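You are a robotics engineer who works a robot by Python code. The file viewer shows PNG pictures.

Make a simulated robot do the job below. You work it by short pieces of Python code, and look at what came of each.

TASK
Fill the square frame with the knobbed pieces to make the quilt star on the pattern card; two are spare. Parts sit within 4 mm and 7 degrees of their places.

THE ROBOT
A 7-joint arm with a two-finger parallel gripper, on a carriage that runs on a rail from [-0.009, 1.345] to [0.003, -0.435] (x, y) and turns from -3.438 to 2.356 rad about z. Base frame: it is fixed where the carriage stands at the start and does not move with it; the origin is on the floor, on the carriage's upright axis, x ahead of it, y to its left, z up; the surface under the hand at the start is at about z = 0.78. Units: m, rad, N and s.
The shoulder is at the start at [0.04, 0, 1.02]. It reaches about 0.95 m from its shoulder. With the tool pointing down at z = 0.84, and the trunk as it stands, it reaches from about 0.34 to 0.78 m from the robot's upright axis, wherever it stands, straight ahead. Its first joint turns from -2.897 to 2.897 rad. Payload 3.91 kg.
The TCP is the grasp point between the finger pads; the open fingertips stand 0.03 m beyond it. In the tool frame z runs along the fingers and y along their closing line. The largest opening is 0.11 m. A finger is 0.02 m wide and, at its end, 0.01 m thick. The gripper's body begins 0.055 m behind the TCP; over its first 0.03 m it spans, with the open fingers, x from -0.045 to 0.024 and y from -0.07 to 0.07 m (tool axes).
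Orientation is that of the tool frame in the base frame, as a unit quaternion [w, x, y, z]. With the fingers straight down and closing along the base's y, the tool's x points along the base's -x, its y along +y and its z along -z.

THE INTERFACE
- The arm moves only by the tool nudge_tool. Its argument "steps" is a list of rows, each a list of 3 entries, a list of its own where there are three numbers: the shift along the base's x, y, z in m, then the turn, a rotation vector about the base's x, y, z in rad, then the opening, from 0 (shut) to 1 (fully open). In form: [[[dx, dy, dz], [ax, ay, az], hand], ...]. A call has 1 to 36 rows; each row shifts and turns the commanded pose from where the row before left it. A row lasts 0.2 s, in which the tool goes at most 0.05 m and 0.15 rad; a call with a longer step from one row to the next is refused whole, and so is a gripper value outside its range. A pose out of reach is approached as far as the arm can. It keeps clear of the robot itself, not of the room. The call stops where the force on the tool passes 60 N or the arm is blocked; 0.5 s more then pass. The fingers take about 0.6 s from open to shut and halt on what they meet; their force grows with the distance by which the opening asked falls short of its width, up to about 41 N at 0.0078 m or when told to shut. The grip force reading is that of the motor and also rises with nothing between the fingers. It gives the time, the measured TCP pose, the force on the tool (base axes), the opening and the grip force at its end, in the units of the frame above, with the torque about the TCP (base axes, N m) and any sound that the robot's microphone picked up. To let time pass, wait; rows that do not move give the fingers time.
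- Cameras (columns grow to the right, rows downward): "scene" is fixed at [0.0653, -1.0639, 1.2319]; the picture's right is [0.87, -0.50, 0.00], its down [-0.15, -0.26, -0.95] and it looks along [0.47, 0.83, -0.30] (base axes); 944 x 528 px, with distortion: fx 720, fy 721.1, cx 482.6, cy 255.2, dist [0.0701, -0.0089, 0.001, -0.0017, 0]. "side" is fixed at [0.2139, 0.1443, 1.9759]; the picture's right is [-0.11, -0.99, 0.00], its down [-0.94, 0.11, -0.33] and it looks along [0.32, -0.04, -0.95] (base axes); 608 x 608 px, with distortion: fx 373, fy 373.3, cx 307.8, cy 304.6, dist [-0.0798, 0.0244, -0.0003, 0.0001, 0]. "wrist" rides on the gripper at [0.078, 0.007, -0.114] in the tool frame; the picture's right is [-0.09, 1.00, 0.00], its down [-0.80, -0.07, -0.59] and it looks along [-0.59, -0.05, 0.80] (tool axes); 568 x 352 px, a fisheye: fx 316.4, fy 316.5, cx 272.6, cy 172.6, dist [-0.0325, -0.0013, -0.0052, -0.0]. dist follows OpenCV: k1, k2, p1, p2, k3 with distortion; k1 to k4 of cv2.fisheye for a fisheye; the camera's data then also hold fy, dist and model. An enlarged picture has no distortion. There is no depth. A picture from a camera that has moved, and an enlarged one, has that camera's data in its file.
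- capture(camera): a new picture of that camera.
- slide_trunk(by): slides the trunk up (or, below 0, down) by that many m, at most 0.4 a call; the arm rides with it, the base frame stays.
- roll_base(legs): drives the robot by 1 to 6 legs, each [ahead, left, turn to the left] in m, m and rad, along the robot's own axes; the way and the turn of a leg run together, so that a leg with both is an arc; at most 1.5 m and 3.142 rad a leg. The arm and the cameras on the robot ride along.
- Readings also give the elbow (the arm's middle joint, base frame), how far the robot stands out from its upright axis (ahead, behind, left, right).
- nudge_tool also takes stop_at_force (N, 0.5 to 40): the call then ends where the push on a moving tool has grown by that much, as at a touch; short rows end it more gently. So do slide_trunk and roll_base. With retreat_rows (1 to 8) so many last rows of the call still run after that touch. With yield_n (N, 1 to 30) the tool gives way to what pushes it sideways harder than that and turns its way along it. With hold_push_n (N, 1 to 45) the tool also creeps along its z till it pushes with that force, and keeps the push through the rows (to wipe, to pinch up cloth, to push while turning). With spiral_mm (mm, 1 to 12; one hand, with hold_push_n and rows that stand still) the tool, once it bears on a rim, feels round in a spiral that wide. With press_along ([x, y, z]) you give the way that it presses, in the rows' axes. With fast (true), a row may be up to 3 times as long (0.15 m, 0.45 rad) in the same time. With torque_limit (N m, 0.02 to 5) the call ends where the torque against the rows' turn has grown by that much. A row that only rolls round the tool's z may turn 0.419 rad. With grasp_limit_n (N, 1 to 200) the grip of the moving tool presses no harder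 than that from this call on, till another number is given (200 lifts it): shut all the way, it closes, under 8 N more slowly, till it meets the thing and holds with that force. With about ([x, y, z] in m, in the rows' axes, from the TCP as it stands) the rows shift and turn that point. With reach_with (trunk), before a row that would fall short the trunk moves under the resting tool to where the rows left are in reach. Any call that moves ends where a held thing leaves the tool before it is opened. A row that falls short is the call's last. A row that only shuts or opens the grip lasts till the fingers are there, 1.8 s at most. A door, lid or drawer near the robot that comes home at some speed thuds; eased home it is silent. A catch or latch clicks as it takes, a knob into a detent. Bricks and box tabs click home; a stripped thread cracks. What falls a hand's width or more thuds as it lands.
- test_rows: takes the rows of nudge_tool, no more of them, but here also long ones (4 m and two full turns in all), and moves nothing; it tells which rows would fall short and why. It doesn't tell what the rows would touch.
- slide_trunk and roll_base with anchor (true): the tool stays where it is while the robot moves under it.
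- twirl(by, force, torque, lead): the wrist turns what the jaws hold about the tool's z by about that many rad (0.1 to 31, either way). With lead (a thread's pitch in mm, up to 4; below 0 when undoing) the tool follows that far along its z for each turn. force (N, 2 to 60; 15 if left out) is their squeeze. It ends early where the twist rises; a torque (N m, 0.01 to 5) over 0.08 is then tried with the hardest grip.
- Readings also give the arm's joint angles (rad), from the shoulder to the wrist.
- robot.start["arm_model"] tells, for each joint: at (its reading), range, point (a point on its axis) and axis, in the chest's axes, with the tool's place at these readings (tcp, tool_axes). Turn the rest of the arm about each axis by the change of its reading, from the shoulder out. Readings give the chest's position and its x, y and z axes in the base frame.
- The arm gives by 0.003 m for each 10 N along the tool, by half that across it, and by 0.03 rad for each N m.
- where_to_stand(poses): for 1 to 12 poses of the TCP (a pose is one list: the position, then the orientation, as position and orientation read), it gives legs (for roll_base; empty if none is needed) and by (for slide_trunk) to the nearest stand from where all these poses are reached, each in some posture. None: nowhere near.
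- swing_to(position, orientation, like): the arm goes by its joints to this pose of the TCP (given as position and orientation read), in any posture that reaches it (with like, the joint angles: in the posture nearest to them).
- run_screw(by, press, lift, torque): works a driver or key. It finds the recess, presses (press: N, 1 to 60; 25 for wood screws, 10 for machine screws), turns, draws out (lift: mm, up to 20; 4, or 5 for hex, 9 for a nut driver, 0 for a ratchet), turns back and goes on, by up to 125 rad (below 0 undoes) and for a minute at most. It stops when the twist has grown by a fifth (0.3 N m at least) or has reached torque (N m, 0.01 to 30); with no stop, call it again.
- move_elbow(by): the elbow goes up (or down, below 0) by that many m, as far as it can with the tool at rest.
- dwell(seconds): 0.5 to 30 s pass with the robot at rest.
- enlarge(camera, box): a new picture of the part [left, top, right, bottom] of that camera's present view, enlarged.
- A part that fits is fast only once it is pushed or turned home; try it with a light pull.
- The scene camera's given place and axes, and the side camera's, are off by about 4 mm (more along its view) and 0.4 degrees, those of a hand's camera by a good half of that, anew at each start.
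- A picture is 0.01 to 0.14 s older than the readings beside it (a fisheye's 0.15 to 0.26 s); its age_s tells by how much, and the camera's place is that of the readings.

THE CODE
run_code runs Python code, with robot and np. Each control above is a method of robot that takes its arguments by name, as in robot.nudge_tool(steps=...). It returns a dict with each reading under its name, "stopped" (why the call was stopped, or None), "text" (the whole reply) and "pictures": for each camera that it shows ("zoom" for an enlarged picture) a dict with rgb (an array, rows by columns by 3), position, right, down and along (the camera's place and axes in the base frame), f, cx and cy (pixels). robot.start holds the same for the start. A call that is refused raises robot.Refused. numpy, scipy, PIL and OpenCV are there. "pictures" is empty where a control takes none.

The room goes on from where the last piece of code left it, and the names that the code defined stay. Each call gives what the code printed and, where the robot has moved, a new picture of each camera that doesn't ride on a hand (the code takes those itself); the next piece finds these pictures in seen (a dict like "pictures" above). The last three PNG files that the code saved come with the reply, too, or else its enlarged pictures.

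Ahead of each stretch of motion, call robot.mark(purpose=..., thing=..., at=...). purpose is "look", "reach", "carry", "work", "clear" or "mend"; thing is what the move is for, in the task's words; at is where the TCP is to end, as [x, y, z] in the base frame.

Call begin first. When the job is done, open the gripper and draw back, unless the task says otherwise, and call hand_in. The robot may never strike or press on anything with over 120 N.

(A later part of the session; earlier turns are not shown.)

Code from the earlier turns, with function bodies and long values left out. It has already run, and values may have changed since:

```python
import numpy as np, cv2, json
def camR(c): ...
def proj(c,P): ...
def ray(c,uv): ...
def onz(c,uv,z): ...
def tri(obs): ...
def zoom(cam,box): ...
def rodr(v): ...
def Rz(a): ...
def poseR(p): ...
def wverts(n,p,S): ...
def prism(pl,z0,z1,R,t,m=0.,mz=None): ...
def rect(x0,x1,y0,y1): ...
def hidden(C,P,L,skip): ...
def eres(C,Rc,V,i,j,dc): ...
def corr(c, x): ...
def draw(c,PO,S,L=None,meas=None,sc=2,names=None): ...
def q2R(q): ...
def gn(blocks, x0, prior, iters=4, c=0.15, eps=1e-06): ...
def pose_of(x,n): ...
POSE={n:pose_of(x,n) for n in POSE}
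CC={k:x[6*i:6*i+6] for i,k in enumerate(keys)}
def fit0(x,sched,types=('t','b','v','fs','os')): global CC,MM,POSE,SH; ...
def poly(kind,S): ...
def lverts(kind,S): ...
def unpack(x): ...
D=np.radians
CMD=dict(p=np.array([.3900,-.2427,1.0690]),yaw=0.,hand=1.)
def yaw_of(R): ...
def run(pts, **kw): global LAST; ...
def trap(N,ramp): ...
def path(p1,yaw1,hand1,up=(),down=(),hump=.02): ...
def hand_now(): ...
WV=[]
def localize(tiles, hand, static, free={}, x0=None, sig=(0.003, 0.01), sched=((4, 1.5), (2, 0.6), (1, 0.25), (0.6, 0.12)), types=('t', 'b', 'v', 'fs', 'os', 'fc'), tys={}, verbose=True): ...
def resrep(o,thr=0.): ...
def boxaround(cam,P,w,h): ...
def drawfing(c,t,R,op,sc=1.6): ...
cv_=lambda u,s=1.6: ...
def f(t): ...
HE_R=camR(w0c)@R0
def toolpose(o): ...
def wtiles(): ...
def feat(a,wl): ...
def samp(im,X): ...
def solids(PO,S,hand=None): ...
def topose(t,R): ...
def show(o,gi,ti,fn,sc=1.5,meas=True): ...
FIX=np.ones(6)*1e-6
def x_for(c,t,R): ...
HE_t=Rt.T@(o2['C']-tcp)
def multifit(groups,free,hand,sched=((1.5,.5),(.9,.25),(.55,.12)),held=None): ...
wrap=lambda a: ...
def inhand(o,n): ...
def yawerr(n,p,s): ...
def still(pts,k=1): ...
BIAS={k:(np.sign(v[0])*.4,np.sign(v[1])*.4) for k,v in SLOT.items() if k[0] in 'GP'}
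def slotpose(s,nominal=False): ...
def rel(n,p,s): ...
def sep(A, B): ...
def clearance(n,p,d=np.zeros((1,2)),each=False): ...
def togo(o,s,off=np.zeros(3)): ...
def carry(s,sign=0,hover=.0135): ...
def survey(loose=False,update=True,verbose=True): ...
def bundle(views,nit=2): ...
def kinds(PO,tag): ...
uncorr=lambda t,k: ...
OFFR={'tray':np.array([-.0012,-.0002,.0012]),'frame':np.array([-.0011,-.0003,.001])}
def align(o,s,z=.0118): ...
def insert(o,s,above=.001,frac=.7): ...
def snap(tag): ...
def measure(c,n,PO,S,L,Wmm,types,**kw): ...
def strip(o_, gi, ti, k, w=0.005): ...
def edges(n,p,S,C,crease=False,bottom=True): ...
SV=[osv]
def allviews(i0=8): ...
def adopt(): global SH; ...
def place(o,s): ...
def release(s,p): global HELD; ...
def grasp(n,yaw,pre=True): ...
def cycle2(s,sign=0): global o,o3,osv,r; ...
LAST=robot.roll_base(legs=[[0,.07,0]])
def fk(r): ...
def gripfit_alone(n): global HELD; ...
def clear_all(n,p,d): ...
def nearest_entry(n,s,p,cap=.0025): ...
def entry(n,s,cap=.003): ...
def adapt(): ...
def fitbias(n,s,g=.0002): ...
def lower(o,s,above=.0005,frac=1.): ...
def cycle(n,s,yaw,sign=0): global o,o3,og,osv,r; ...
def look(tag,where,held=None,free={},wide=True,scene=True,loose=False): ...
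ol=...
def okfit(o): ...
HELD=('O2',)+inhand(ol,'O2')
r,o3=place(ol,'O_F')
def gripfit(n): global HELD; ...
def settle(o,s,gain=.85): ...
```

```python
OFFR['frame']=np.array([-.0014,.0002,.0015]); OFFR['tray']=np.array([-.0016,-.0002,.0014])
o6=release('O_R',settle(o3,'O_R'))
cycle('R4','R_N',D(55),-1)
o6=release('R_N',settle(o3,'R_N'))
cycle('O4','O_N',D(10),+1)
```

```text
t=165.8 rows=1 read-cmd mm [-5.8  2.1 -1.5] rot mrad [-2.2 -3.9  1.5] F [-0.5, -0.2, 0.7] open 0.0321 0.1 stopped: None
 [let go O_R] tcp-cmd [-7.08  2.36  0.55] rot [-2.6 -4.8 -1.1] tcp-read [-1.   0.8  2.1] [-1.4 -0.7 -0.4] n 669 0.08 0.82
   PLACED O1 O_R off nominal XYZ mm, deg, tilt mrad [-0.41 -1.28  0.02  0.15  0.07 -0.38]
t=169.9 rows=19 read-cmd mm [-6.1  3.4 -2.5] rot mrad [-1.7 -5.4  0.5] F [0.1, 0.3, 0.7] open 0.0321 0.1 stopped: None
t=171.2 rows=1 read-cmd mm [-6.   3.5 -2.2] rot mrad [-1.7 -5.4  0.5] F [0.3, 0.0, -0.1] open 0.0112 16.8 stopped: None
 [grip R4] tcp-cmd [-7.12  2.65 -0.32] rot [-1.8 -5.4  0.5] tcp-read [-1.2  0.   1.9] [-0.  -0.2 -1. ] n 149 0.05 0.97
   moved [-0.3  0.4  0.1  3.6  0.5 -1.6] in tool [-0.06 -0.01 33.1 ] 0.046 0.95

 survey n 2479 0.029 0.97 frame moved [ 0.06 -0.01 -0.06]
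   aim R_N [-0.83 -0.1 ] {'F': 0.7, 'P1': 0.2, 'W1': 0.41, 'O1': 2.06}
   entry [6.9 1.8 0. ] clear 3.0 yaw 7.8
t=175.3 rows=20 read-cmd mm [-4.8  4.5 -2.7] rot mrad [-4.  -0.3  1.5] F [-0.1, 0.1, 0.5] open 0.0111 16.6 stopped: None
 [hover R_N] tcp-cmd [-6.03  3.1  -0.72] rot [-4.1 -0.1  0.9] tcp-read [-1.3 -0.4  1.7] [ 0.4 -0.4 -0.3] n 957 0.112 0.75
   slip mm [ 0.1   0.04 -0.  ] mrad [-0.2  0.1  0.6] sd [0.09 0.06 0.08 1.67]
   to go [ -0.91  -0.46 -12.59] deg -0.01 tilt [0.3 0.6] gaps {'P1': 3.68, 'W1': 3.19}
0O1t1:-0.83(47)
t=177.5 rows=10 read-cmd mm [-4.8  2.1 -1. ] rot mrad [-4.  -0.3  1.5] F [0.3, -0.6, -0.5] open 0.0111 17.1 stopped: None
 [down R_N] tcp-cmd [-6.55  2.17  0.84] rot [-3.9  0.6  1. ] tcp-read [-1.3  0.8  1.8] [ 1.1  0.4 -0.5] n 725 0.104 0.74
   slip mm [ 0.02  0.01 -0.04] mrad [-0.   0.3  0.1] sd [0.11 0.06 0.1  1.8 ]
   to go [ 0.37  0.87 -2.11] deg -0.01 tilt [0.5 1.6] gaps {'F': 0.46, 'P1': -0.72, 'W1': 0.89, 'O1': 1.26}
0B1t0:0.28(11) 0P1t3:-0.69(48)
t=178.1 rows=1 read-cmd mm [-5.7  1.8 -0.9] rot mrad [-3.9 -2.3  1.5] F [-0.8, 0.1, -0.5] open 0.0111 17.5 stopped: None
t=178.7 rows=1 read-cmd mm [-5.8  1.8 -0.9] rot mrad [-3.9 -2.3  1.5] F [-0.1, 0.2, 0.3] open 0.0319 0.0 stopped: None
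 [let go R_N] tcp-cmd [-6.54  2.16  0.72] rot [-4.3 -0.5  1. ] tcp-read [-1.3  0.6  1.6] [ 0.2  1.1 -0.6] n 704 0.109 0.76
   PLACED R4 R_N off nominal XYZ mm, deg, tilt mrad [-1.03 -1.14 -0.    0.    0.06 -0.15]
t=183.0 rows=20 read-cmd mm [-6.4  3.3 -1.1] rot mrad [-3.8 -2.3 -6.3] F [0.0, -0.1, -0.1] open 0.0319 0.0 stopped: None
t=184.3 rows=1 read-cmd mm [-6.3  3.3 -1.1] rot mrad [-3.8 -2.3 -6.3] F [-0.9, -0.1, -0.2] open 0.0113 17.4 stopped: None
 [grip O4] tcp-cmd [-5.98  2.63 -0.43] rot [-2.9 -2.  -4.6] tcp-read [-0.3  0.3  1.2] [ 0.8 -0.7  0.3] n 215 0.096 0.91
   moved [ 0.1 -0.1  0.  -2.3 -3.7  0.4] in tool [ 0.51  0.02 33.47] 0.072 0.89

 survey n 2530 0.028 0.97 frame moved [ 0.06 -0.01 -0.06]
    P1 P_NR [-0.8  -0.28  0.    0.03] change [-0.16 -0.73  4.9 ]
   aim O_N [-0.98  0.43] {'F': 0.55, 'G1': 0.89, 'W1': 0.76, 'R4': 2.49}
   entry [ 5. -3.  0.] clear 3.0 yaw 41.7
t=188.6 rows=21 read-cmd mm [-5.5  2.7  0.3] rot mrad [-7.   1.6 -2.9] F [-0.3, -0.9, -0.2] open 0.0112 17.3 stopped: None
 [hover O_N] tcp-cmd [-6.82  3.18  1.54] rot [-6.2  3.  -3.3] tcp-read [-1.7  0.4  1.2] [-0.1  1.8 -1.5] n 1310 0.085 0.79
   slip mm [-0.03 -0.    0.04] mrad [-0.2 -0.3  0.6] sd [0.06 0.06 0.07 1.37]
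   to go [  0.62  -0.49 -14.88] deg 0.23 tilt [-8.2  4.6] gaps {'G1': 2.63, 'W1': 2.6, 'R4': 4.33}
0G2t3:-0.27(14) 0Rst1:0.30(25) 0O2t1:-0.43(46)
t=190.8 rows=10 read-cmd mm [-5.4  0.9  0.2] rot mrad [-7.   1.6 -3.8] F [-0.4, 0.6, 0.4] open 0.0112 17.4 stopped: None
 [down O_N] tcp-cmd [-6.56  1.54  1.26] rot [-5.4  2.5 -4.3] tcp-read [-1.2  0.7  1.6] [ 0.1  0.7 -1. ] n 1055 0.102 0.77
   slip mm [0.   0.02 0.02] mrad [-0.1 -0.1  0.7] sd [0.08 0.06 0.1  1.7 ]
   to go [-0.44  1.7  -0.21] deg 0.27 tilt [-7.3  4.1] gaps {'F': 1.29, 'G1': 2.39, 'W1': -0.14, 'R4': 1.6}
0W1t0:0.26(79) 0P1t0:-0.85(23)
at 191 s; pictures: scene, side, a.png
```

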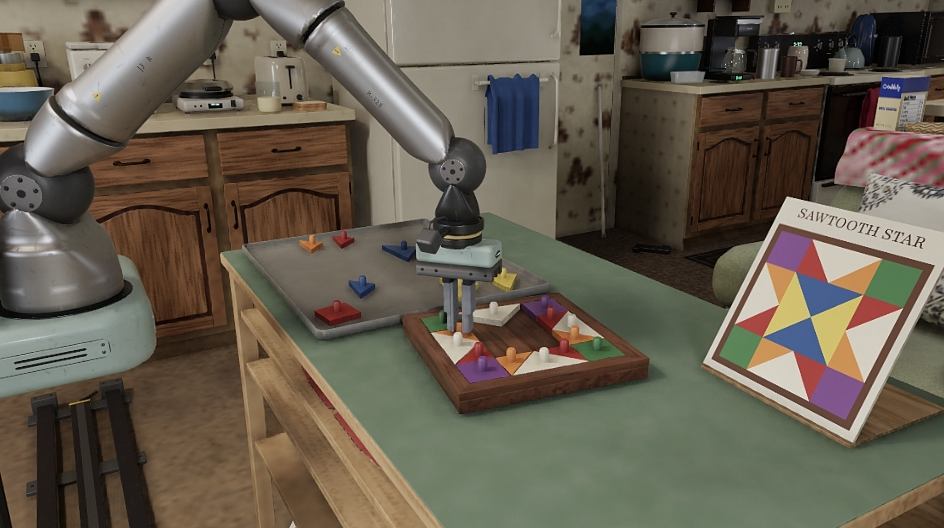

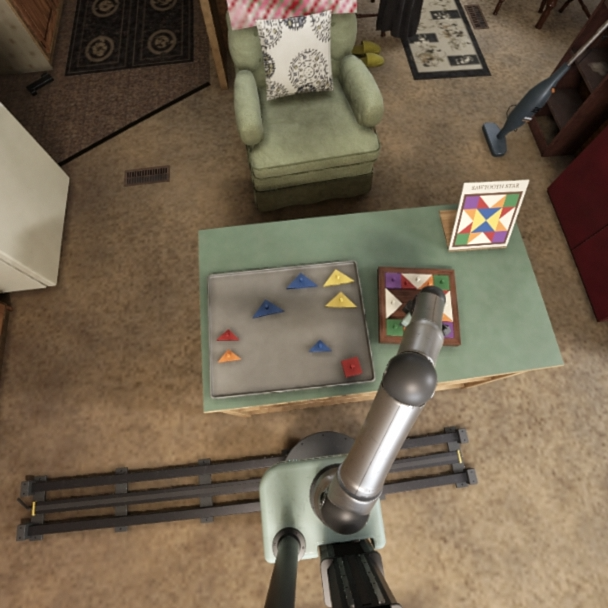

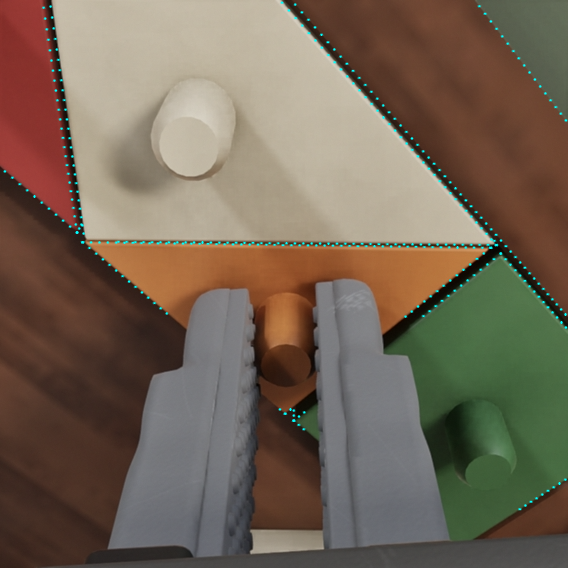

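```python
def settle(o,s,gain=.8):
    n=HELD[0]; p=o['PO'][n].copy(); d=slotpose(s)[:3]-p[:3]; assert d[2]>-.003 and np.linalg.norm(d[:2])<.003
    out=Rz(POSE['F'][3]+D({'F':0,'L':90,'N':180,'R':-90}[s[-1]]))[:,0]; offn=np.linalg.norm((slotpose(s,True)-p)[:2])
    lat=d@out>.0009 or offn>.0021 or np.linalg.norm(d[:2])>.0014
    if d[2]<-.0013 or lat:
        m=np.r_[d[:2]*gain*(lat or d@out>0),min(0,d[2]+.0003)]; run([(CMD['p']+m,CMD['yaw'],0.)],stop_at_force=5); p[:3]+=m
    return p
o6=release('O_N',settle(o3,'O_N'))
cycle('R1','R_L',D(65),-1)
o6=release('R_L',settle(o3,'R_L'))
cycle('O3','O_L',D(-15),-1)
```

```text
t=191.3 rows=1 read-cmd mm [-4.2  1.5  0.6] rot mrad [-8.2 -1.  -3.8] F [0.2, -0.1, 3.1] open 0.0112 17.4 stopped: None
t=191.9 rows=1 read-cmd mm [-6.5  1.3 -0.2] rot mrad [-8.2 -1.  -3.8] F [0.7, 0.2, 0.3] open 0.0321 0.1 stopped: None
 [let go O_N] tcp-cmd [-7.63  2.11  0.23] rot [-6.3  1.2 -4.7] tcp-read [-1.2  1.2  1.1] [ 0.9  1.8 -0.1] n 1022 0.11 0.71
   PLACED O4 O_N off nominal XYZ mm, deg, tilt mrad [-1.02  0.08 -0.12 -0.33  1.37 -0.24]
t=196.4 rows=21 read-cmd mm [-5.2  2.3 -2. ] rot mrad [ 1.1 -1.7 -5.6] F [-0.7, -0.5, -0.6] open 0.0321 0.0 stopped: None
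t=197.7 rows=1 read-cmd mm [-5.3  2.3 -1.8] rot mrad [ 2.8 -0.6  1.6] F [0.3, 0.4, 0.3] open 0.0112 17.6 stopped: None
 [grip R1] tcp-cmd [-6.41  2.6  -0.14] rot [ 2.6 -0.8  1.4] tcp-read [-1.1  0.2  1.7] [ 0.1 -0.1 -1.3] n 274 0.062 0.89
   moved [ 0.2 -0.1  0.   1.2  0.9 -1.7] in tool [ 0.41 -0.06 33.19] 0.053 0.93
0B2t2:0.26(8)
 survey n 2606 0.028 0.97 frame moved [ 0.05 -0.01 -0.05]
    W1 W_N [-1.01 -0.48 -0.   -0.02] change [-0.6  -0.35 -3.01]
   aim R_L [-0.42  0.98] {'F': 0.55, 'G1': 0.68, 'W3': 0.74, 'O4': 2.06}
   entry [ 1.4 -6.   0. ] clear 3.0 yaw -73.4
t=203.0 rows=26 read-cmd mm [-6.1  4.  -0.9] rot mrad [-0.4  2.8  0.8] F [0.7, 0.2, 0.0] open 0.0112 16.9 stopped: None
 [hover R_L] tcp-cmd [-7.    2.99 -0.45] rot [1.8 1.5 0.5] tcp-read [-1.  -0.5  1.5] [ 0.9 -1.8 -0.9] n 833 0.117 0.69
   slip mm [ 0.02 -0.05  0.06] mrad [ 0.4  0.1 -0. ] sd [0.1  0.07 0.07 1.92]
   to go [  0.25  -0.69 -12.27] deg -0.03 tilt [2.3 3.4] gaps {'G1': 2.6, 'W3': 2.93, 'O4': 3.35}
0Ffs1:-0.33(6) 0O4t1:-0.86(53)
t=205.2 rows=10 read-cmd mm [-6.6  3.4 -0.3] rot mrad [1.2 1.6 0.8] F [0.5, -0.1, -0.4] open 0.0112 17.7 stopped: None
 [down R_L] tcp-cmd [-7.51  3.12  0.46] rot [1.7 2.1 1.2] tcp-read [-1.2 -0.   1.3] [ 0.7  0.6 -0.9] n 633 0.118 0.72
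   slip mm [ 0.   -0.02  0.05] mrad [0.2 0.1 0.1] sd [0.12 0.08 0.08 2.02]
   to go [ 0.51  0.06 -1.35] deg -0.06 tilt [2.2 4.3] gaps {'F': 0.69, 'G1': 0.1, 'W3': 1.17, 'O4': 1.91}
0Ffs1:-0.46(4) 0O4t1:-0.89(41)
t=205.6 rows=1 read-cmd mm [-7.1  3.1 -1.6] rot mrad [1.2 1.6 0.8] F [0.1, 0.4, -0.8] open 0.0112 17.4 stopped: None
t=206.2 rows=1 read-cmd mm [-7.2  3.  -1.6] rot mrad [1.2 1.6 0.8] F [-0.9, 0.6, -0.4] open 0.0323 0.2 stopped: None
 [let go R_L] tcp-cmd [-7.99  2.96  0.52] rot [1.7 0.4 1.3] tcp-read [-1.3  0.1  1.9] [0.  0.1 0.5] n 624 0.109 0.74
   PLACED R1 R_L off nominal XYZ mm, deg, tilt mrad [-0.87  0.61  0.06 -0.02 -1.98  1.13]
t=210.5 rows=20 read-cmd mm [-6.5  3.7 -0.1] rot mrad [-0.5 -4.  -1.1] F [0.3, 0.8, -0.5] open 0.0323 0.0 stopped: None
t=211.8 rows=1 read-cmd mm [-6.4  3.8 -0.1] rot mrad [-0.5 -4.  -1.1] F [-0.2, -0.5, -0.5] open 0.0111 17.7 stopped: None
 [grip O3] tcp-cmd [-7.63  2.98  1.14] rot [-0.2 -3.8 -0.7] tcp-read [-1.4 -0.3  1.6] [-0.1 -0.1  0.2] n 38 0.135 0.66
   moved [ 0.1  0.1 -0.  -1.5  0.1  0. ] in tool [-0.24 -0.02 35.09] 0.053 0.75 tcp-cmd [-7.478   3.0706  1.1802] [0.2293 0.3295 0.2864]

 survey n 2674 0.028 0.97 frame moved [ 0.05 -0.01 -0.05]
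    G1 G_NL [ 0.04  0.45 -0.    0.06] change [ 0.27 -0.04  1.09]
   aim O_L [0.43 0.98] {'F': 0.55, 'P2': 1.02, 'W3': 0.58, 'R3': 1.83, 'R1': 2.75}
   entry [-2.9 -5.1  0. ] clear 3.0 yaw -70.6
t=216.5 rows=23 read-cmd mm [-5.7  3.4 -2.4] rot mrad [-1.2 -1.6 -0.3] F [-0.3, -0.3, 0.2] open 0.0114 18.2 stopped: None
 [hover O_L] tcp-cmd [-7.58  2.33 -0.25] rot [-1.3 -2.3 -0.7] tcp-read [-1.1 -1.2  1.7] [ 0.8 -0.2 -2.1] n 1205 0.126 0.72
   slip mm [ 0.06 -0.02 -0.08] mrad [-0.3  0.1  2.1] sd [0.08 0.06 0.1  1.54]
   to go [  0.05   0.7  -12.9 ] deg 0.16 tilt [ 2.2 -0.4] gaps {'P2': 3.05, 'W3': 3.57, 'R3': 3.87, 'R1': 5.0}
0G1t2:-0.41(28) 0Ffs1:-0.67(5) 0R3t1:-0.35(39) 0R4b3:0.60(7) 0O4t1:-0.95(51) 1O3t1:-0.38(13) 1O3b5:0.33(23)
t=218.7 rows=10 read-cmd mm [-6.3  3.7 -1.4] rot mrad [-1.2 -1.6 -0.3] F [0.4, -0.9, 0.5] open 0.0114 17.6 stopped: None
 [down O_L] tcp-cmd [-8.08  3.22  0.76] rot [-2.2 -3.  -0.1] tcp-read [-0.8 -0.7  1.9] [-1.3 -1.6 -0.2] n 937 0.102 0.8
   slip mm [ 0.03  0.02 -0.11] mrad [ 0.3 -0.1  0.9] sd [0.09 0.07 0.07 1.76]
   to go [ 0.56 -0.71 -1.61] deg 0.18 tilt [ 1.  -0.8] gaps {'F': -0.03, 'P2': 1.73, 'W3': -0.31, 'R3': 2.54, 'R1': 2.78}
0G1t2:-0.37(35) 0O4t1:-0.95(52)
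at 219 s; pictures: scene, side, a.png
```

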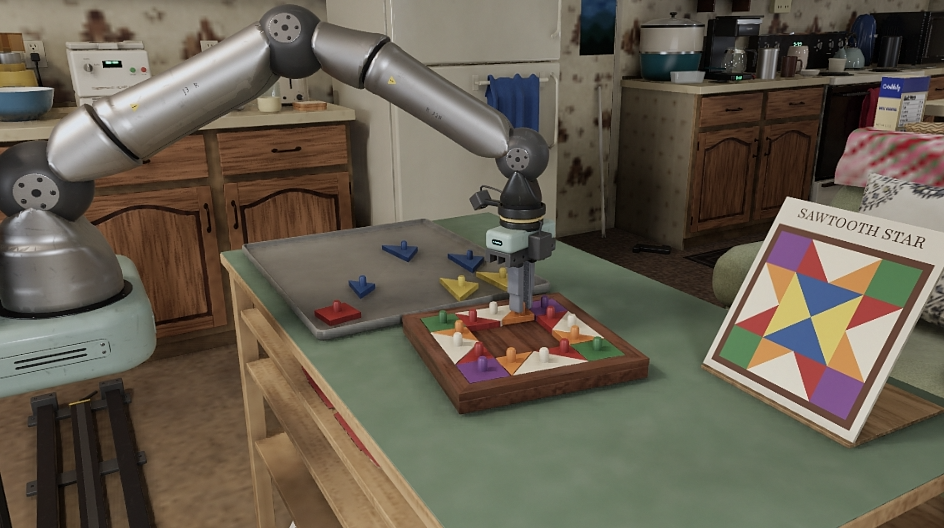

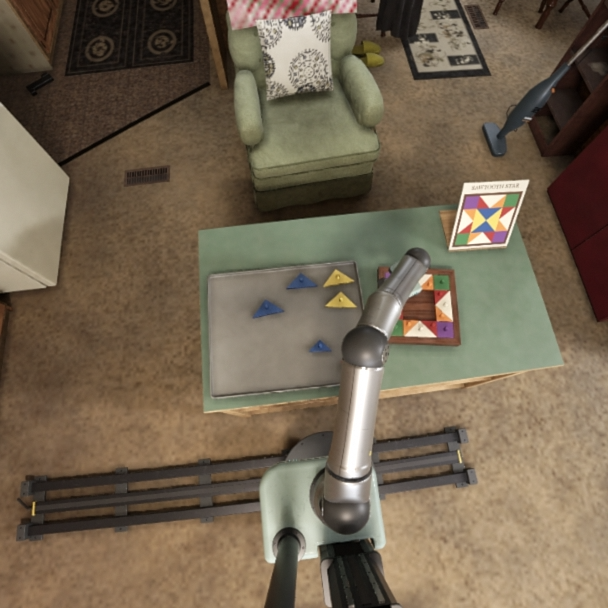

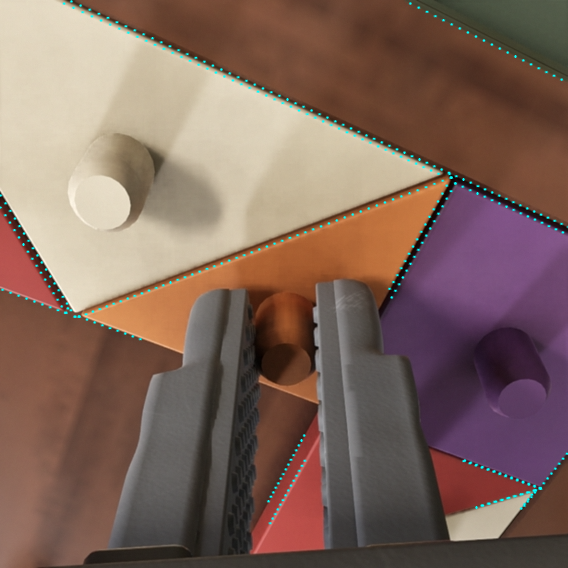

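```python
o6=release('O_L',settle(o3,'O_L'))
adapt(); og=grasp('B2',D(-85)); resrep(og,.2)
osv=survey(); SV.append(osv); show(osv,0,0,'a.png',1.8,False); show(og,0,1,'b.png',1.)
BIAS.update(B_F=(.9,-.1),Y_L=(.55,1.0),Y_R=(.55,-1.1),B_N=(-.2,0))
for s in ('B_F','Y_L','Y_R','B_N'): print(s,entry('B2',s),clearance('B2',slotpose(s),each=True))
```

```text
t=219.3 rows=1 read-cmd mm [-7.2  4.6 -1.1] rot mrad [-1.2 -1.6 -0.3] F [-0.5, 0.7, 0.6] open 0.0114 18.1 stopped: None
t=219.9 rows=1 read-cmd mm [-7.1  4.5 -0.8] rot mrad [ 0.7  4.4 -2. ] F [0.3, 0.6, 0.7] open 0.0323 0.0 stopped: None
 [let go O_L] tcp-cmd [-7.6   2.57  0.33] rot [ 2.8  5.1 -1.1] tcp-read [ 0.  -1.6  1. ] [1.4 1.6 0.1] n 977 0.11 0.72
   PLACED O3 O_L off nominal XYZ mm, deg, tilt mrad [-0.38  1.45  0.11 -0.46 -0.93 -0.64]
t=223.8 rows=18 read-cmd mm [-6.   2.8  0.3] rot mrad [ 4.2  1.6 -1. ] F [0.7, 0.1, 0.1] open 0.0323 0.0 stopped: None
t=225.1 rows=1 read-cmd mm [-5.9  2.8  0.3] rot mrad [ 4.2  1.6 -1. ] F [-0.3, -0.1, 0.0] open 0.011 16.8 stopped: None
   moved [ 0.  -0.2  0.   0.1  0.1  0.1] in tool [-0.9   0.03 35.18] 0.03 0.93 tcp-cmd [-7.715   3.3324  1.7152] [0.2331 0.3017 0.2774]

 survey n 2690 0.028 0.97 frame moved [ 0.05 -0.01 -0.04]
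    G2 G_FR [-0.46 -0.59  0.   -0.41] change [ 0.    0.   -0.08]
    P2 P_FL [ 0.65 -0.15  0.   -0.13] change [ 0.01 -0.01  1.03]
    P1 P_NR [-0.8  -0.3   0.    0.05] change [ 0.   -0.   -0.05]
    G1 G_NL [ 0.08  0.45 -0.    0.08] change [ 0.04 -0.01  0.32]
    W4 W_R [ 0.44 -0.82  0.    0.04] change [-0. -0.  0.]
    W3 W_L [-0.67  0.63 -0.   -0.03] change [-0.59  0.42  1.26]
    W2 W_F [0.16 0.1  0.   0.25] change [-0.  0.  0.]
    W1 W_N [-1.03 -0.5  -0.   -0.04] change [-0.   -0.   -0.06]
    O2 O_F [ 0.36 -0.06  0.   -0.  ] change [ 0.   -0.01  0.18]
    R3 R_F [1.39 0.49 0.   0.02] change [-0.   -0.   -0.05]
    R2 R_R [-0.47 -0.86  0.   -0.02] change [-0.   -0.01  0.08]
    O1 O_R [-0.66 -1.24 -0.    0.21] change [-0.   -0.   -0.04]
    R4 R_N [-0.95 -0.98 -0.    0.08] change [-0.   -0.   -0.04]
    O4 O_N [-1.08 -0.12 -0.   -0.55] change [-0.   -0.02 -0.43]
    R1 R_L [-0.91  0.59  0.   -0.04] change [0.   0.   0.19]
    O3 O_L [-0.22  1.51  0.   -0.53] change [ 0.17  0.03 -1.15]
B_F (array([-0.0034,  0.0009,  0.    ]), np.float64(0.0025310128478677196)) {'G2': 1.72, 'P2': 1.43, 'W2': 0.23, 'O2': 0.3, 'R3': 1.32, 'R2': 2.52, 'O3': 2.95}
Y_L (array([-0.0008, -0.003 ,  0.    ]), np.float64(0.0025626697043308333)) {'P2': 1.46, 'G1': 1.85, 'W3': 0.6, 'R3': 2.24, 'O4': 2.96, 'R1': 0.4, 'O3': 1.2}
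Y_R (array([-0.0003,  0.0034,  0.    ]), np.float64(0.0020473819444791763)) {'G2': 0.6, 'P1': 2.79, 'W4': 0.69, 'O2': 1.62, 'R2': 0.59, 'O1': 0.84, 'R4': 2.88}
B_N (array([ 0.0022, -0.0007,  0.    ]), np.float64(0.0023425880565002832)) {'P1': 1.69, 'G1': 1.9, 'W1': 1.8, 'O1': 2.7, 'R4': 1.57, 'O4': 1.57, 'R1': 2.0}
at 225 s; pictures: scene, side, a.png, b.png
```

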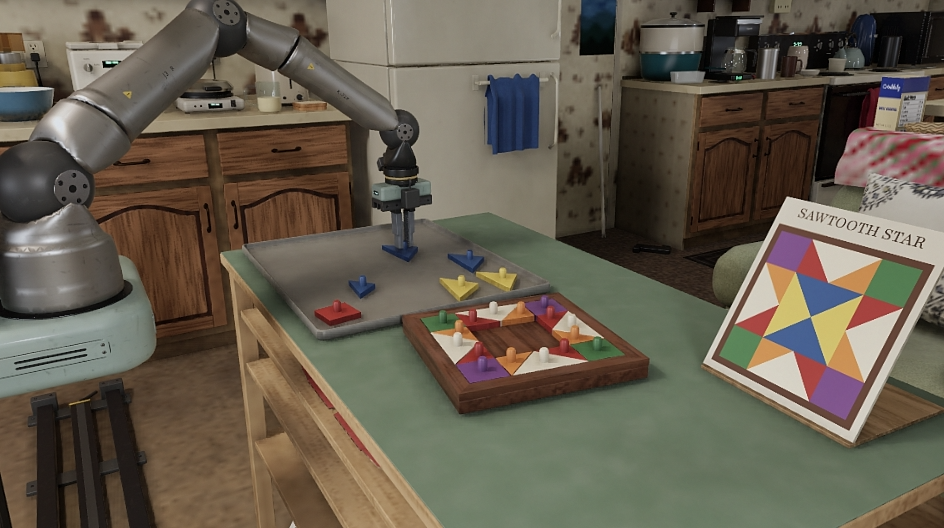

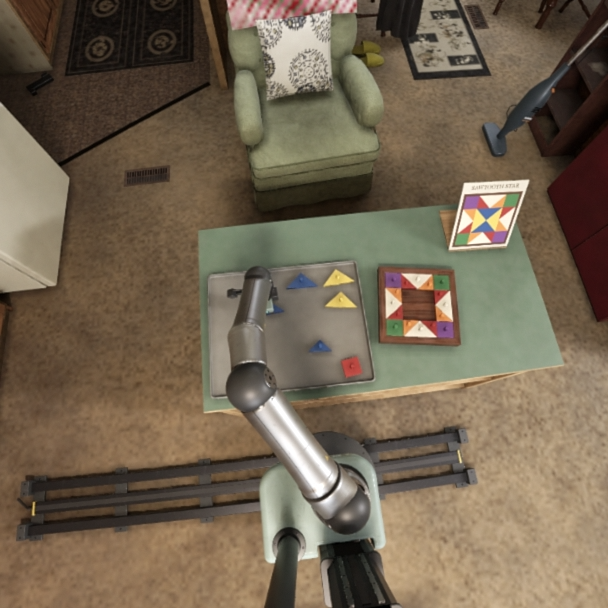

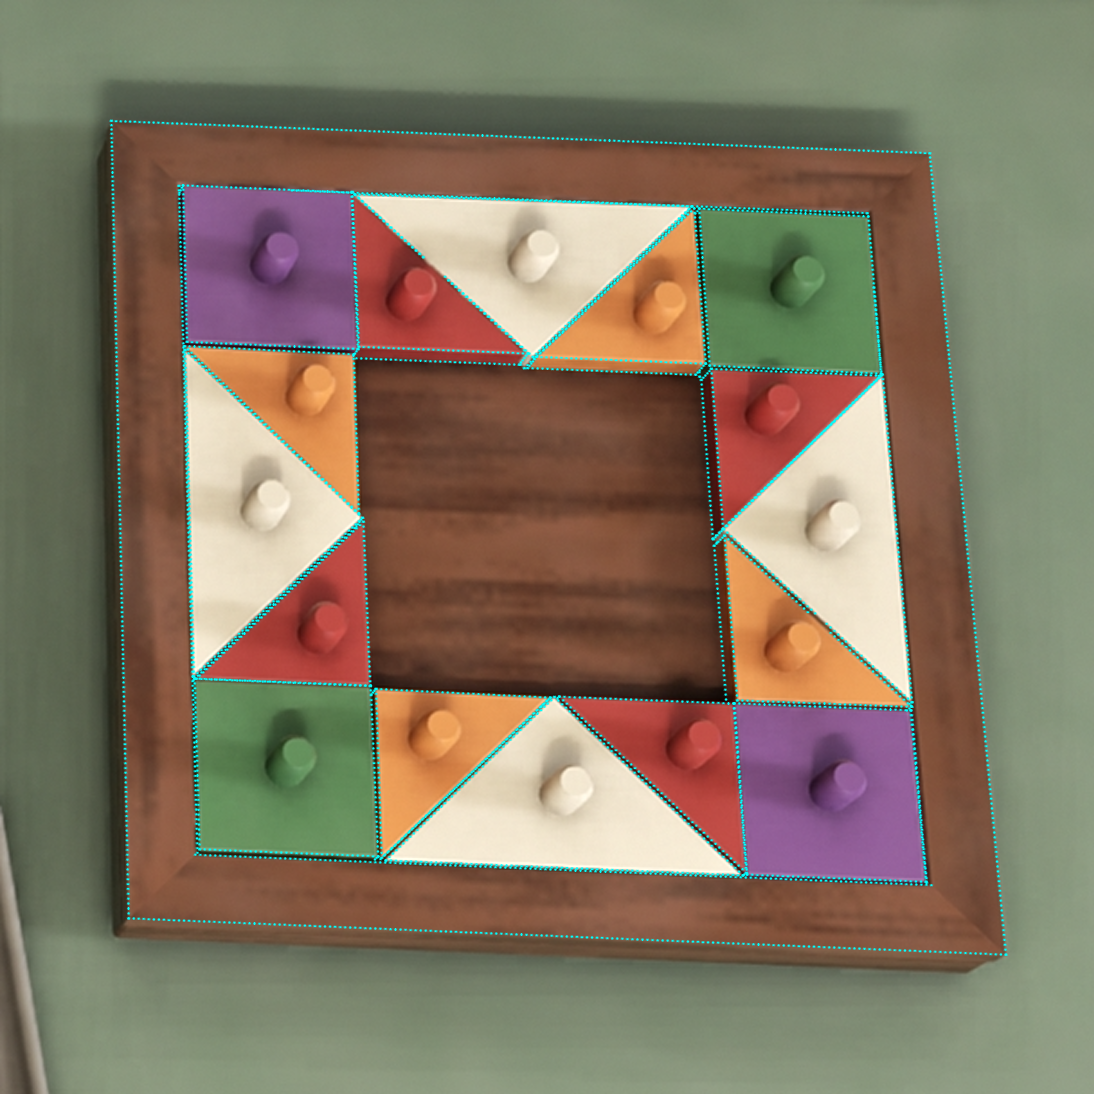

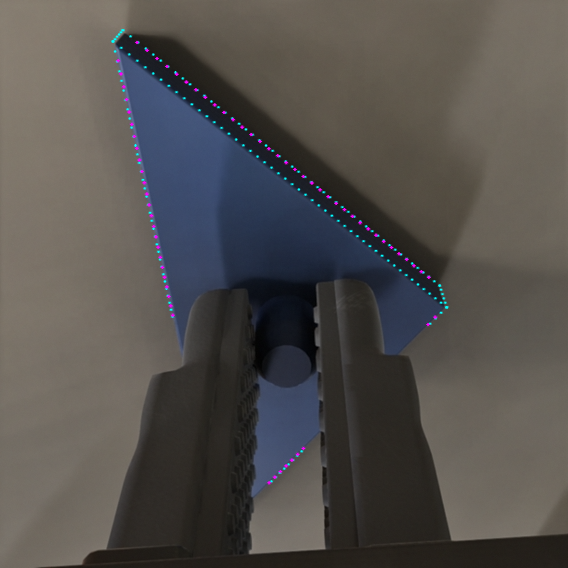

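```python
def place(o,s):
    n=HELD[0]; assert okfit(o),'fit'
    en,c=entry(n,s)
    if c>.0024: return lower(o,s,frac=.9,above=.0004)
    for k in range(2):
        if clearance(n,o['PO'][n])[0]>min(c-.00055,.0012 if k==0 else .001): break
        o=align(o,s); assert okfit(o),'fit'
    assert clearance(n,o['PO'][n])[0]>min(c-.00065,.001),'no room'
    return insert(o,s,frac=.85,above=.0004)
adapt(); o=carry('B_F',+1); resrep(o,.25); show(o,0,1,'a.png',1.)
r,o3=place(o,'B_F'); resrep(o3,.25); show(o3,0,1,'a.png',1.,False)
```

```text
entry [-3.4  0.9  0. ] clear 2.53 yaw 79.7
t=231.0 rows=29 read-cmd mm [-5.   2.1 -1.1] rot mrad [-2.6  3.1 -4.3] F [0.4, 0.3, -1.7] open 0.0109 19.2 stopped: None
 [hover B_F] tcp-cmd [-6.84  2.45  0.93] rot [-4.8  3.1 -4. ] tcp-read [-0.8 -0.3  2.1] [-1.   0.1  0.1] n 1411 0.096 0.73
   slip mm [ 0.03  0.04 -0.  ] mrad [-0.   0.3  0.4] sd [0.06 0.05 0.07 1.15]
   to go [ -0.76   0.6  -13.79] deg 0.25 tilt [-1.6  3.7] gaps {'G2': 2.62, 'P2': 2.99, 'W2': 2.92, 'O2': 3.0, 'R3': 3.78, 'R2': 1.94, 'O3': 3.12}
0P1t1:0.44(48) 0G1t2:-0.36(10) 0R4t1:-0.79(51)
t=233.2 rows=10 read-cmd mm [-5.6  1.4 -0.3] rot mrad [-2.6  3.1 -6.9] F [-0.4, 0.4, -0.9] open 0.0109 20.0 stopped: None
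 [down B_F] tcp-cmd [-6.89  1.91  1.13] rot [-5.6  3.  -5.8] tcp-read [-0.5  0.3  1.2] [-0.3  0.8  0.8] n 1212 0.107 0.74
   slip mm [ 0.02 -0.04 -0.01] mrad [ 0.2  0.3 -0.2] sd [0.06 0.05 0.07 1.18]
   to go [ 0.2   0.54 -0.6 ] deg 0.26 tilt [-2.7  3.6] gaps {'G2': 1.02, 'P2': 2.13, 'W2': 0.37, 'O2': 0.45, 'R3': 1.22, 'R2': 1.75, 'O3': 3.56}
0P1t1:0.41(48) 0R4t1:-0.81(44) 0B2t1:-0.37(72)
at 233 s; pictures: scene, side, a.png
```

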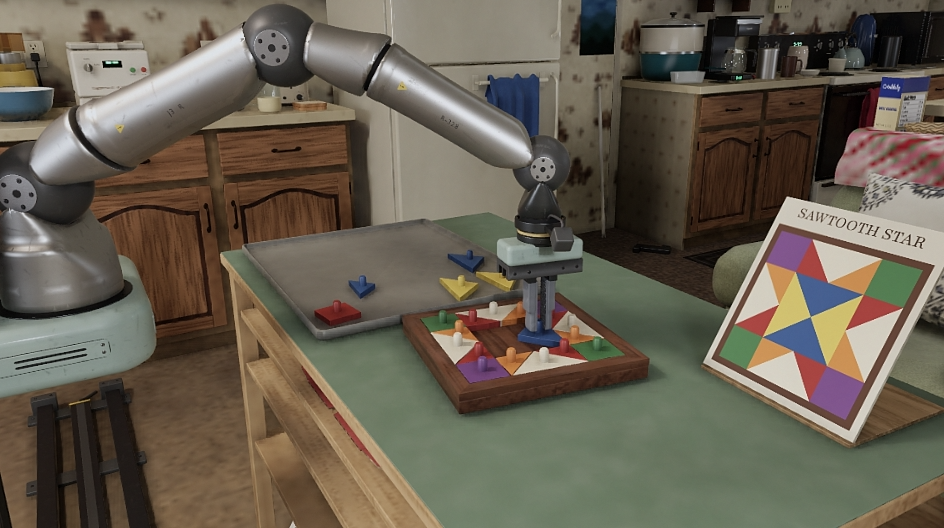

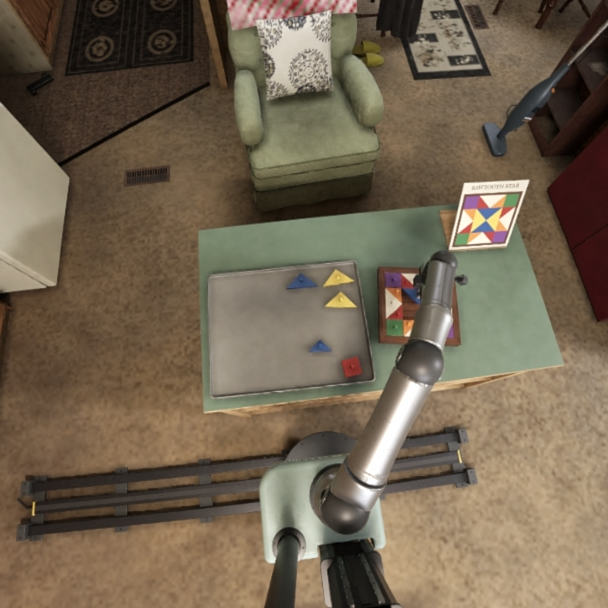

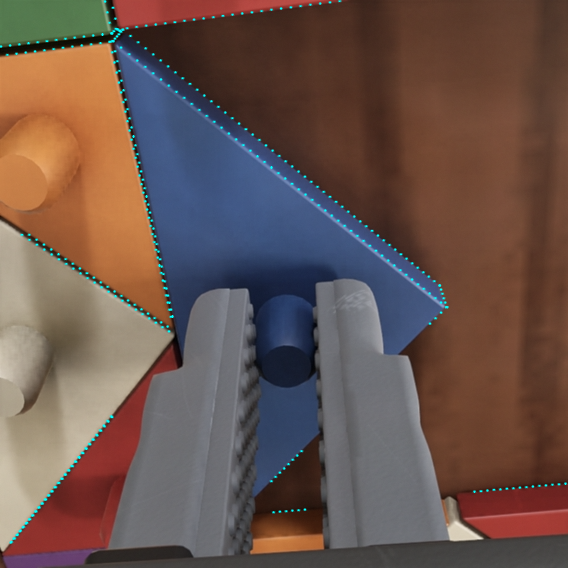

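```python
o6=release('B_F',settle(o3,'B_F'))
cycle('Y2','Y_L',D(58),-1)
```

```text
t=233.8 rows=1 read-cmd mm [-5.7  1.2 -0.3] rot mrad [ 4.1 -1.8 -8.5] F [0.4, 0.6, 0.0] open 0.0321 0.0 stopped: None
 [let go B_F] tcp-cmd [-7.23  1.51  1.27] rot [ 1.7 -2.1 -6.4] tcp-read [-0.9 -0.1  1.4] [-0.6  0.6  0.8] n 1154 0.104 0.74
   PLACED B2 B_F off nominal XYZ mm, deg, tilt mrad [ 1.11 -0.72  0.09  0.01  4.19  6.32]
t=236.8 rows=14 read-cmd mm [-6.   2.  -0.5] rot mrad [ 0.   0.  -1.8] F [-0.7, 0.5, -0.6] open 0.0321 0.1 stopped: None
t=238.1 rows=1 read-cmd mm [-6.2  1.5 -0.5] rot mrad [-6.4  3.3 -1.8] F [-0.6, 0.0, 0.2] open 0.011 17.7 stopped: None
 [grip Y2] tcp-cmd [-7.87  2.48  1.07] rot [-4.8  3.3 -1.9] tcp-read [-0.8  0.6  1.6] [ 0.2  0.2 -0.6] n 253 0.097 0.85
   moved [-0.4  0.4  0.   0.7 -0.4  0.7] in tool [-0.56 -0.13 33.77] 0.077 0.86

 survey n 2855 0.03 0.96 frame moved [ 0.06 -0.01 -0.06]
    R3 R_F [1.69 0.54 0.   0.28] change [0.3  0.01 4.68]
    B2 B_F [ 0.99 -0.31 -0.   -0.2 ] change [-0.06  0.43 -3.57]
   aim Y_L [0.55 1.  ] {'P2': 1.44, 'G1': 1.85, 'W3': 0.58, 'R3': 2.46, 'O4': 2.96, 'R1': 0.39, 'O3': 1.2, 'B2': 1.96}
   entry [-1.4 -1.3  0. ] clear 1.7 yaw -32.9
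t=242.4 rows=21 read-cmd mm [-6.2  4.2  0.4] rot mrad [2.5 1.4 4.3] F [-0.1, 0.1, 0.0] open 0.0109 19.2 stopped: None
 [hover Y_L] tcp-cmd [-8.1   3.41  1.69] rot [5.2 2.3 1.4] tcp-read [-1.1 -0.4  1.9] [ 1.2  0.1 -0.2] n 1607 0.095 0.8
   slip mm [-0.06  0.07 -0.11] mrad [0.4 0.4 0.3] sd [0.07 0.05 0.05 1.43]
   to go [  0.9   -1.53 -14.21] deg -0.06 tilt [ 1.7 -1.7] gaps {'P2': 3.76, 'G1': 0.49, 'W3': 0.69, 'R3': 4.78, 'O4': 1.21, 'R1': 0.5, 'O3': 1.28, 'B2': 3.49}
0G1t0:-0.26(12) 0R2t1:-0.55(24) 0O1t1:-0.48(50) 0O4t1:-0.74(32) 0Y2t2:-0.33(59)
t=243.6 rows=5 read-cmd mm [-5.4  3.5  0.6] rot mrad [ 1.9 -0.6  4.3] F [0.4, 0.3, -0.8] open 0.0109 19.3 stopped: None
 [aligned Y_L] tcp-cmd [-7.47  2.89  2.1 ] rot [4.5 2.  1.5] tcp-read [-1.3 -0.5  1.7] [ 1.3  0.5 -0.7] n 1584 0.098 0.77
   slip mm [ 0.04  0.01 -0.04] mrad [ 0.  -0.4 -0.1] sd [0.07 0.05 0.05 1.42]
   to go [ -0.62   0.52 -12.25] deg -0.07 tilt [ 0.9 -2.3] gaps {'P2': 1.93, 'G1': 2.31, 'W3': 2.49, 'R3': 2.97, 'O4': 2.39, 'R1': 2.3, 'O3': 3.04, 'B2': 0.92}
t=244.8 rows=5 read-cmd mm [-6.6  2.7  0.8] rot mrad [ 1.9 -0.6  4.3] F [-0.7, 0.7, 0.5] open 0.0109 19.7 stopped: None
 [aligned Y_L] tcp-cmd [-7.69  2.94  1.31] rot [4.6 2.  1.5] tcp-read [-0.9 -0.2  1.4] [ 1.1  0.5 -1.7] n 1576 0.093 0.79
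   slip mm [ 0.02  0.02 -0.07] mrad [ 0.2 -0.  -0.2] sd [0.07 0.05 0.05 1.4 ]
   to go [  0.23  -0.08 -11.07] deg -0.09 tilt [ 0.8 -2.1] gaps {'P2': 2.87, 'G1': 1.86, 'W3': 2.03, 'R3': 3.9, 'O4': 1.45, 'R1': 1.83, 'O3': 2.58, 'B2': 1.9}
t=246.8 rows=9 read-cmd mm [-6.9  3.6 -0.4] rot mrad [2.5 1.4 4.3] F [0.9, 0.3, 0.2] open 0.0109 19.5 stopped: None
 [down Y_L] tcp-cmd [-7.51  2.8   1.  ] rot [4.2 2.5 1.8] tcp-read [-0.6 -0.3  1.5] [ 1.2  0.7 -0.7] n 1368 0.099 0.81
   slip mm [-0.04  0.01  0.03] mrad [1.2 0.1 0.2] sd [0.08 0.05 0.06 1.47]
   to go [ 0.05  0.35 -0.06] deg -0.09 tilt [-0.5 -1. ] gaps {'P2': 1.45, 'G1': 1.83, 'W3': 0.94, 'R3': 2.48, 'O4': 2.86, 'R1': 0.75, 'O3': 1.48, 'B2': 1.66}
0Y1b4:-0.27(24) 0O1t1:-0.43(48) 0O4t1:-0.71(34) 0Y2t2:-0.37(57)
at 247 s; pictures: scene, side, a.png
```

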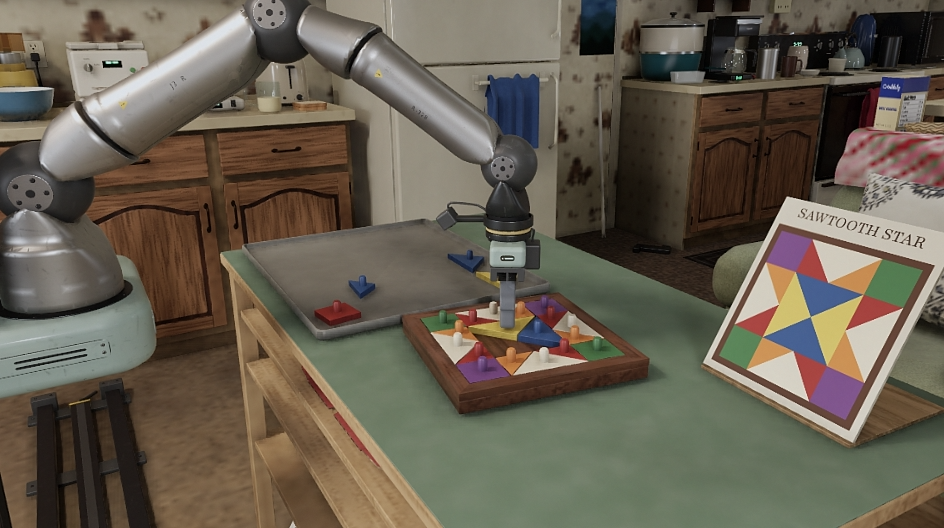

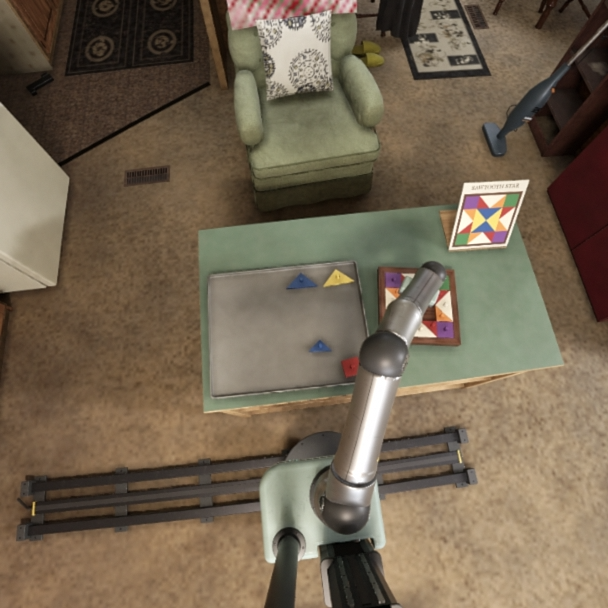

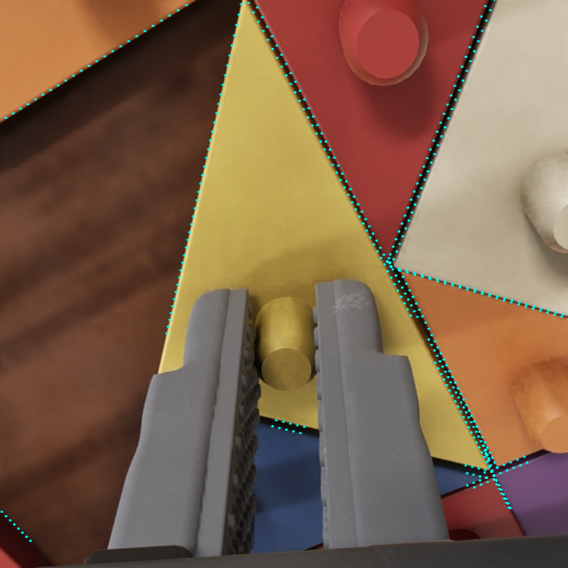

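```python
def align(o,s,z=.0118,gain=.75):
    n=HELD[0]; p=o['PO'][n]; en,c=nearest_entry(n,s,p); d=slotpose(s)[:3]+en+[0,0,z]-p[:3]; d[2]=min(d[2],0); d[:2]*=gain; e=yawerr(n,p,s)
    e=np.sign(e)*max(0,abs(e)-.004); p0=CMD['p'].copy(); y0=CMD['yaw']
    r=run(still([(p0+d*k,y0+e*k,0.) for k in (.6,1)],3),stop_at_force=3); assert r['stopped'] is None
    o=look('aligned '+s,'frame',(n,)+inhand(o,n)); togo(o,s,en); return o
o6=release('Y_L',settle(o3,'Y_L'))
cycle('Y1','Y_R',D(-40),+1)
```

```text
t=247.4 rows=1 read-cmd mm [-6.9  3.6 -0.3] rot mrad [ 5.   2.7 -6.4] F [-0.3, 0.9, -0.1] open 0.0323 0.1 stopped: None
 [let go Y_L] tcp-cmd [-7.57  2.68  1.13] rot [ 4.7  1.5 -6.9] tcp-read [-0.6 -0.3  1.5] [ 0.6 -0.1  0. ] n 1274 0.092 0.8
   PLACED Y2 Y_L off nominal XYZ mm, deg, tilt mrad [ 0.57  0.44  0.06  0.1  -2.31  1.94]
t=250.5 rows=14 read-cmd mm [-4.7  2.4 -0.7] rot mrad [-1.7  7.   0.2] F [-0.8, 0.1, 0.1] open 0.0323 0.1 stopped: None
t=251.8 rows=1 read-cmd mm [-4.7  2.5 -0.7] rot mrad [-0.5  4.4  0.2] F [-0.5, -0.2, -0.3] open 0.0111 17.4 stopped: None
 [grip Y1] tcp-cmd [-7.5   2.61  0.86] rot [-1.1  4.9  0.3] tcp-read [-1.8 -0.2  1.9] [-1.   0.4  0.2] n 172 0.122 0.66
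   moved [-0.2 -0.1  0.2 -0.4 -0.9  2. ] in tool [ 0.11  0.02 33.32] 0.089 0.75
0O3t2:-0.55(18)
 survey n 2922 0.029 0.96 frame moved [ 0.05 -0.01 -0.05]
   aim Y_R [ 0.55 -1.1 ] {'G2': 0.6, 'P1': 2.79, 'W4': 0.69, 'O2': 1.62, 'R2': 0.46, 'O1': 0.84, 'R4': 2.88, 'B2': 1.44, 'Y2': 2.15}
   entry [-1.1  1.3  0. ] clear 1.5 yaw 37.5
t=255.7 rows=19 read-cmd mm [-7.7  2.3  0.5] rot mrad [-0.6  1.9 -2.2] F [-0.4, 0.2, 0.4] open 0.011 19.4 stopped: None
 [hover Y_R] tcp-cmd [-8.6   2.43  1.79] rot [-1.8  3.5 -4.2] tcp-read [-0.6  0.3  1.7] [ 0.3  0.8 -1.3] n 1839 0.109 0.69
   slip mm [ 0.06  0.04 -0.06] mrad [ 0.8 -0.2  0.8] sd [0.07 0.04 0.06 1.05]
   to go [  1.23   0.41 -14.28] deg 0.28 tilt [1.2 2.8] gaps {'G2': 3.18, 'P1': 0.81, 'W4': 1.2, 'O2': 3.76, 'R2': 0.72, 'O1': 1.36, 'R4': 0.3, 'B2': 3.05, 'Y2': 3.41}
0Bsb5:-1.45(23) 0P1t1:-0.43(20) 0G1t2:-0.41(48) 0R1t1:-0.37(36)
t=256.9 rows=5 read-cmd mm [-5.9  1.9  0.4] rot mrad [-0.6  1.9 -3.1] F [0.1, 0.0, -1.0] open 0.011 19.4 stopped: None
 [aligned Y_R] tcp-cmd [-7.26  1.97  2.4 ] rot [-1.5  3.4 -5.1] tcp-read [-0.8  0.1  2.5] [-0.3  0.4 -1. ] n 1830 0.11 0.7
   slip mm [ 0.03  0.01 -0.03] mrad [ 0.5 -0.2  0.2] sd [0.07 0.04 0.06 1.06]
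   to go [ -1.     0.59 -12.44] deg 0.3 tilt [1.3 2.3] gaps {'G2': 0.97, 'P1': 2.42, 'W4': 1.49, 'O2': 1.55, 'R2': 0.98, 'O1': 1.65, 'R4': 2.52, 'B2': 1.28, 'Y2': 1.64}
t=258.9 rows=9 read-cmd mm [-5.5  2.2 -0.2] rot mrad [-0.6  1.9 -3.1] F [-0.2, 0.7, 0.0] open 0.011 19.6 stopped: None
 [down Y_R] tcp-cmd [-7.2   2.56  2.03] rot [-1.5  3.  -5.2] tcp-read [-1.   0.6  2.1] [ 0.5  0.1 -1.6] n 1533 0.112 0.74
   slip mm [-0.03 -0.03 -0.  ] mrad [ 0.8 -0.8 -0.4] sd [0.08 0.05 0.08 1.48]
   to go [-0.11 -0.72 -0.04] deg 0.28 tilt [1.1 0.8] gaps {'G2': 0.73, 'P1': 2.67, 'W4': 1.43, 'O2': 1.38, 'R2': 0.93, 'O1': 1.59, 'R4': 2.76, 'B2': 1.16, 'Y2': 1.53}
0Bsb5:-1.35(14) 0P1t1:-0.44(18) 0G1t2:-0.40(48) 0Fos5:-0.26(47)
at 259 s; pictures: scene, side, a.png
```

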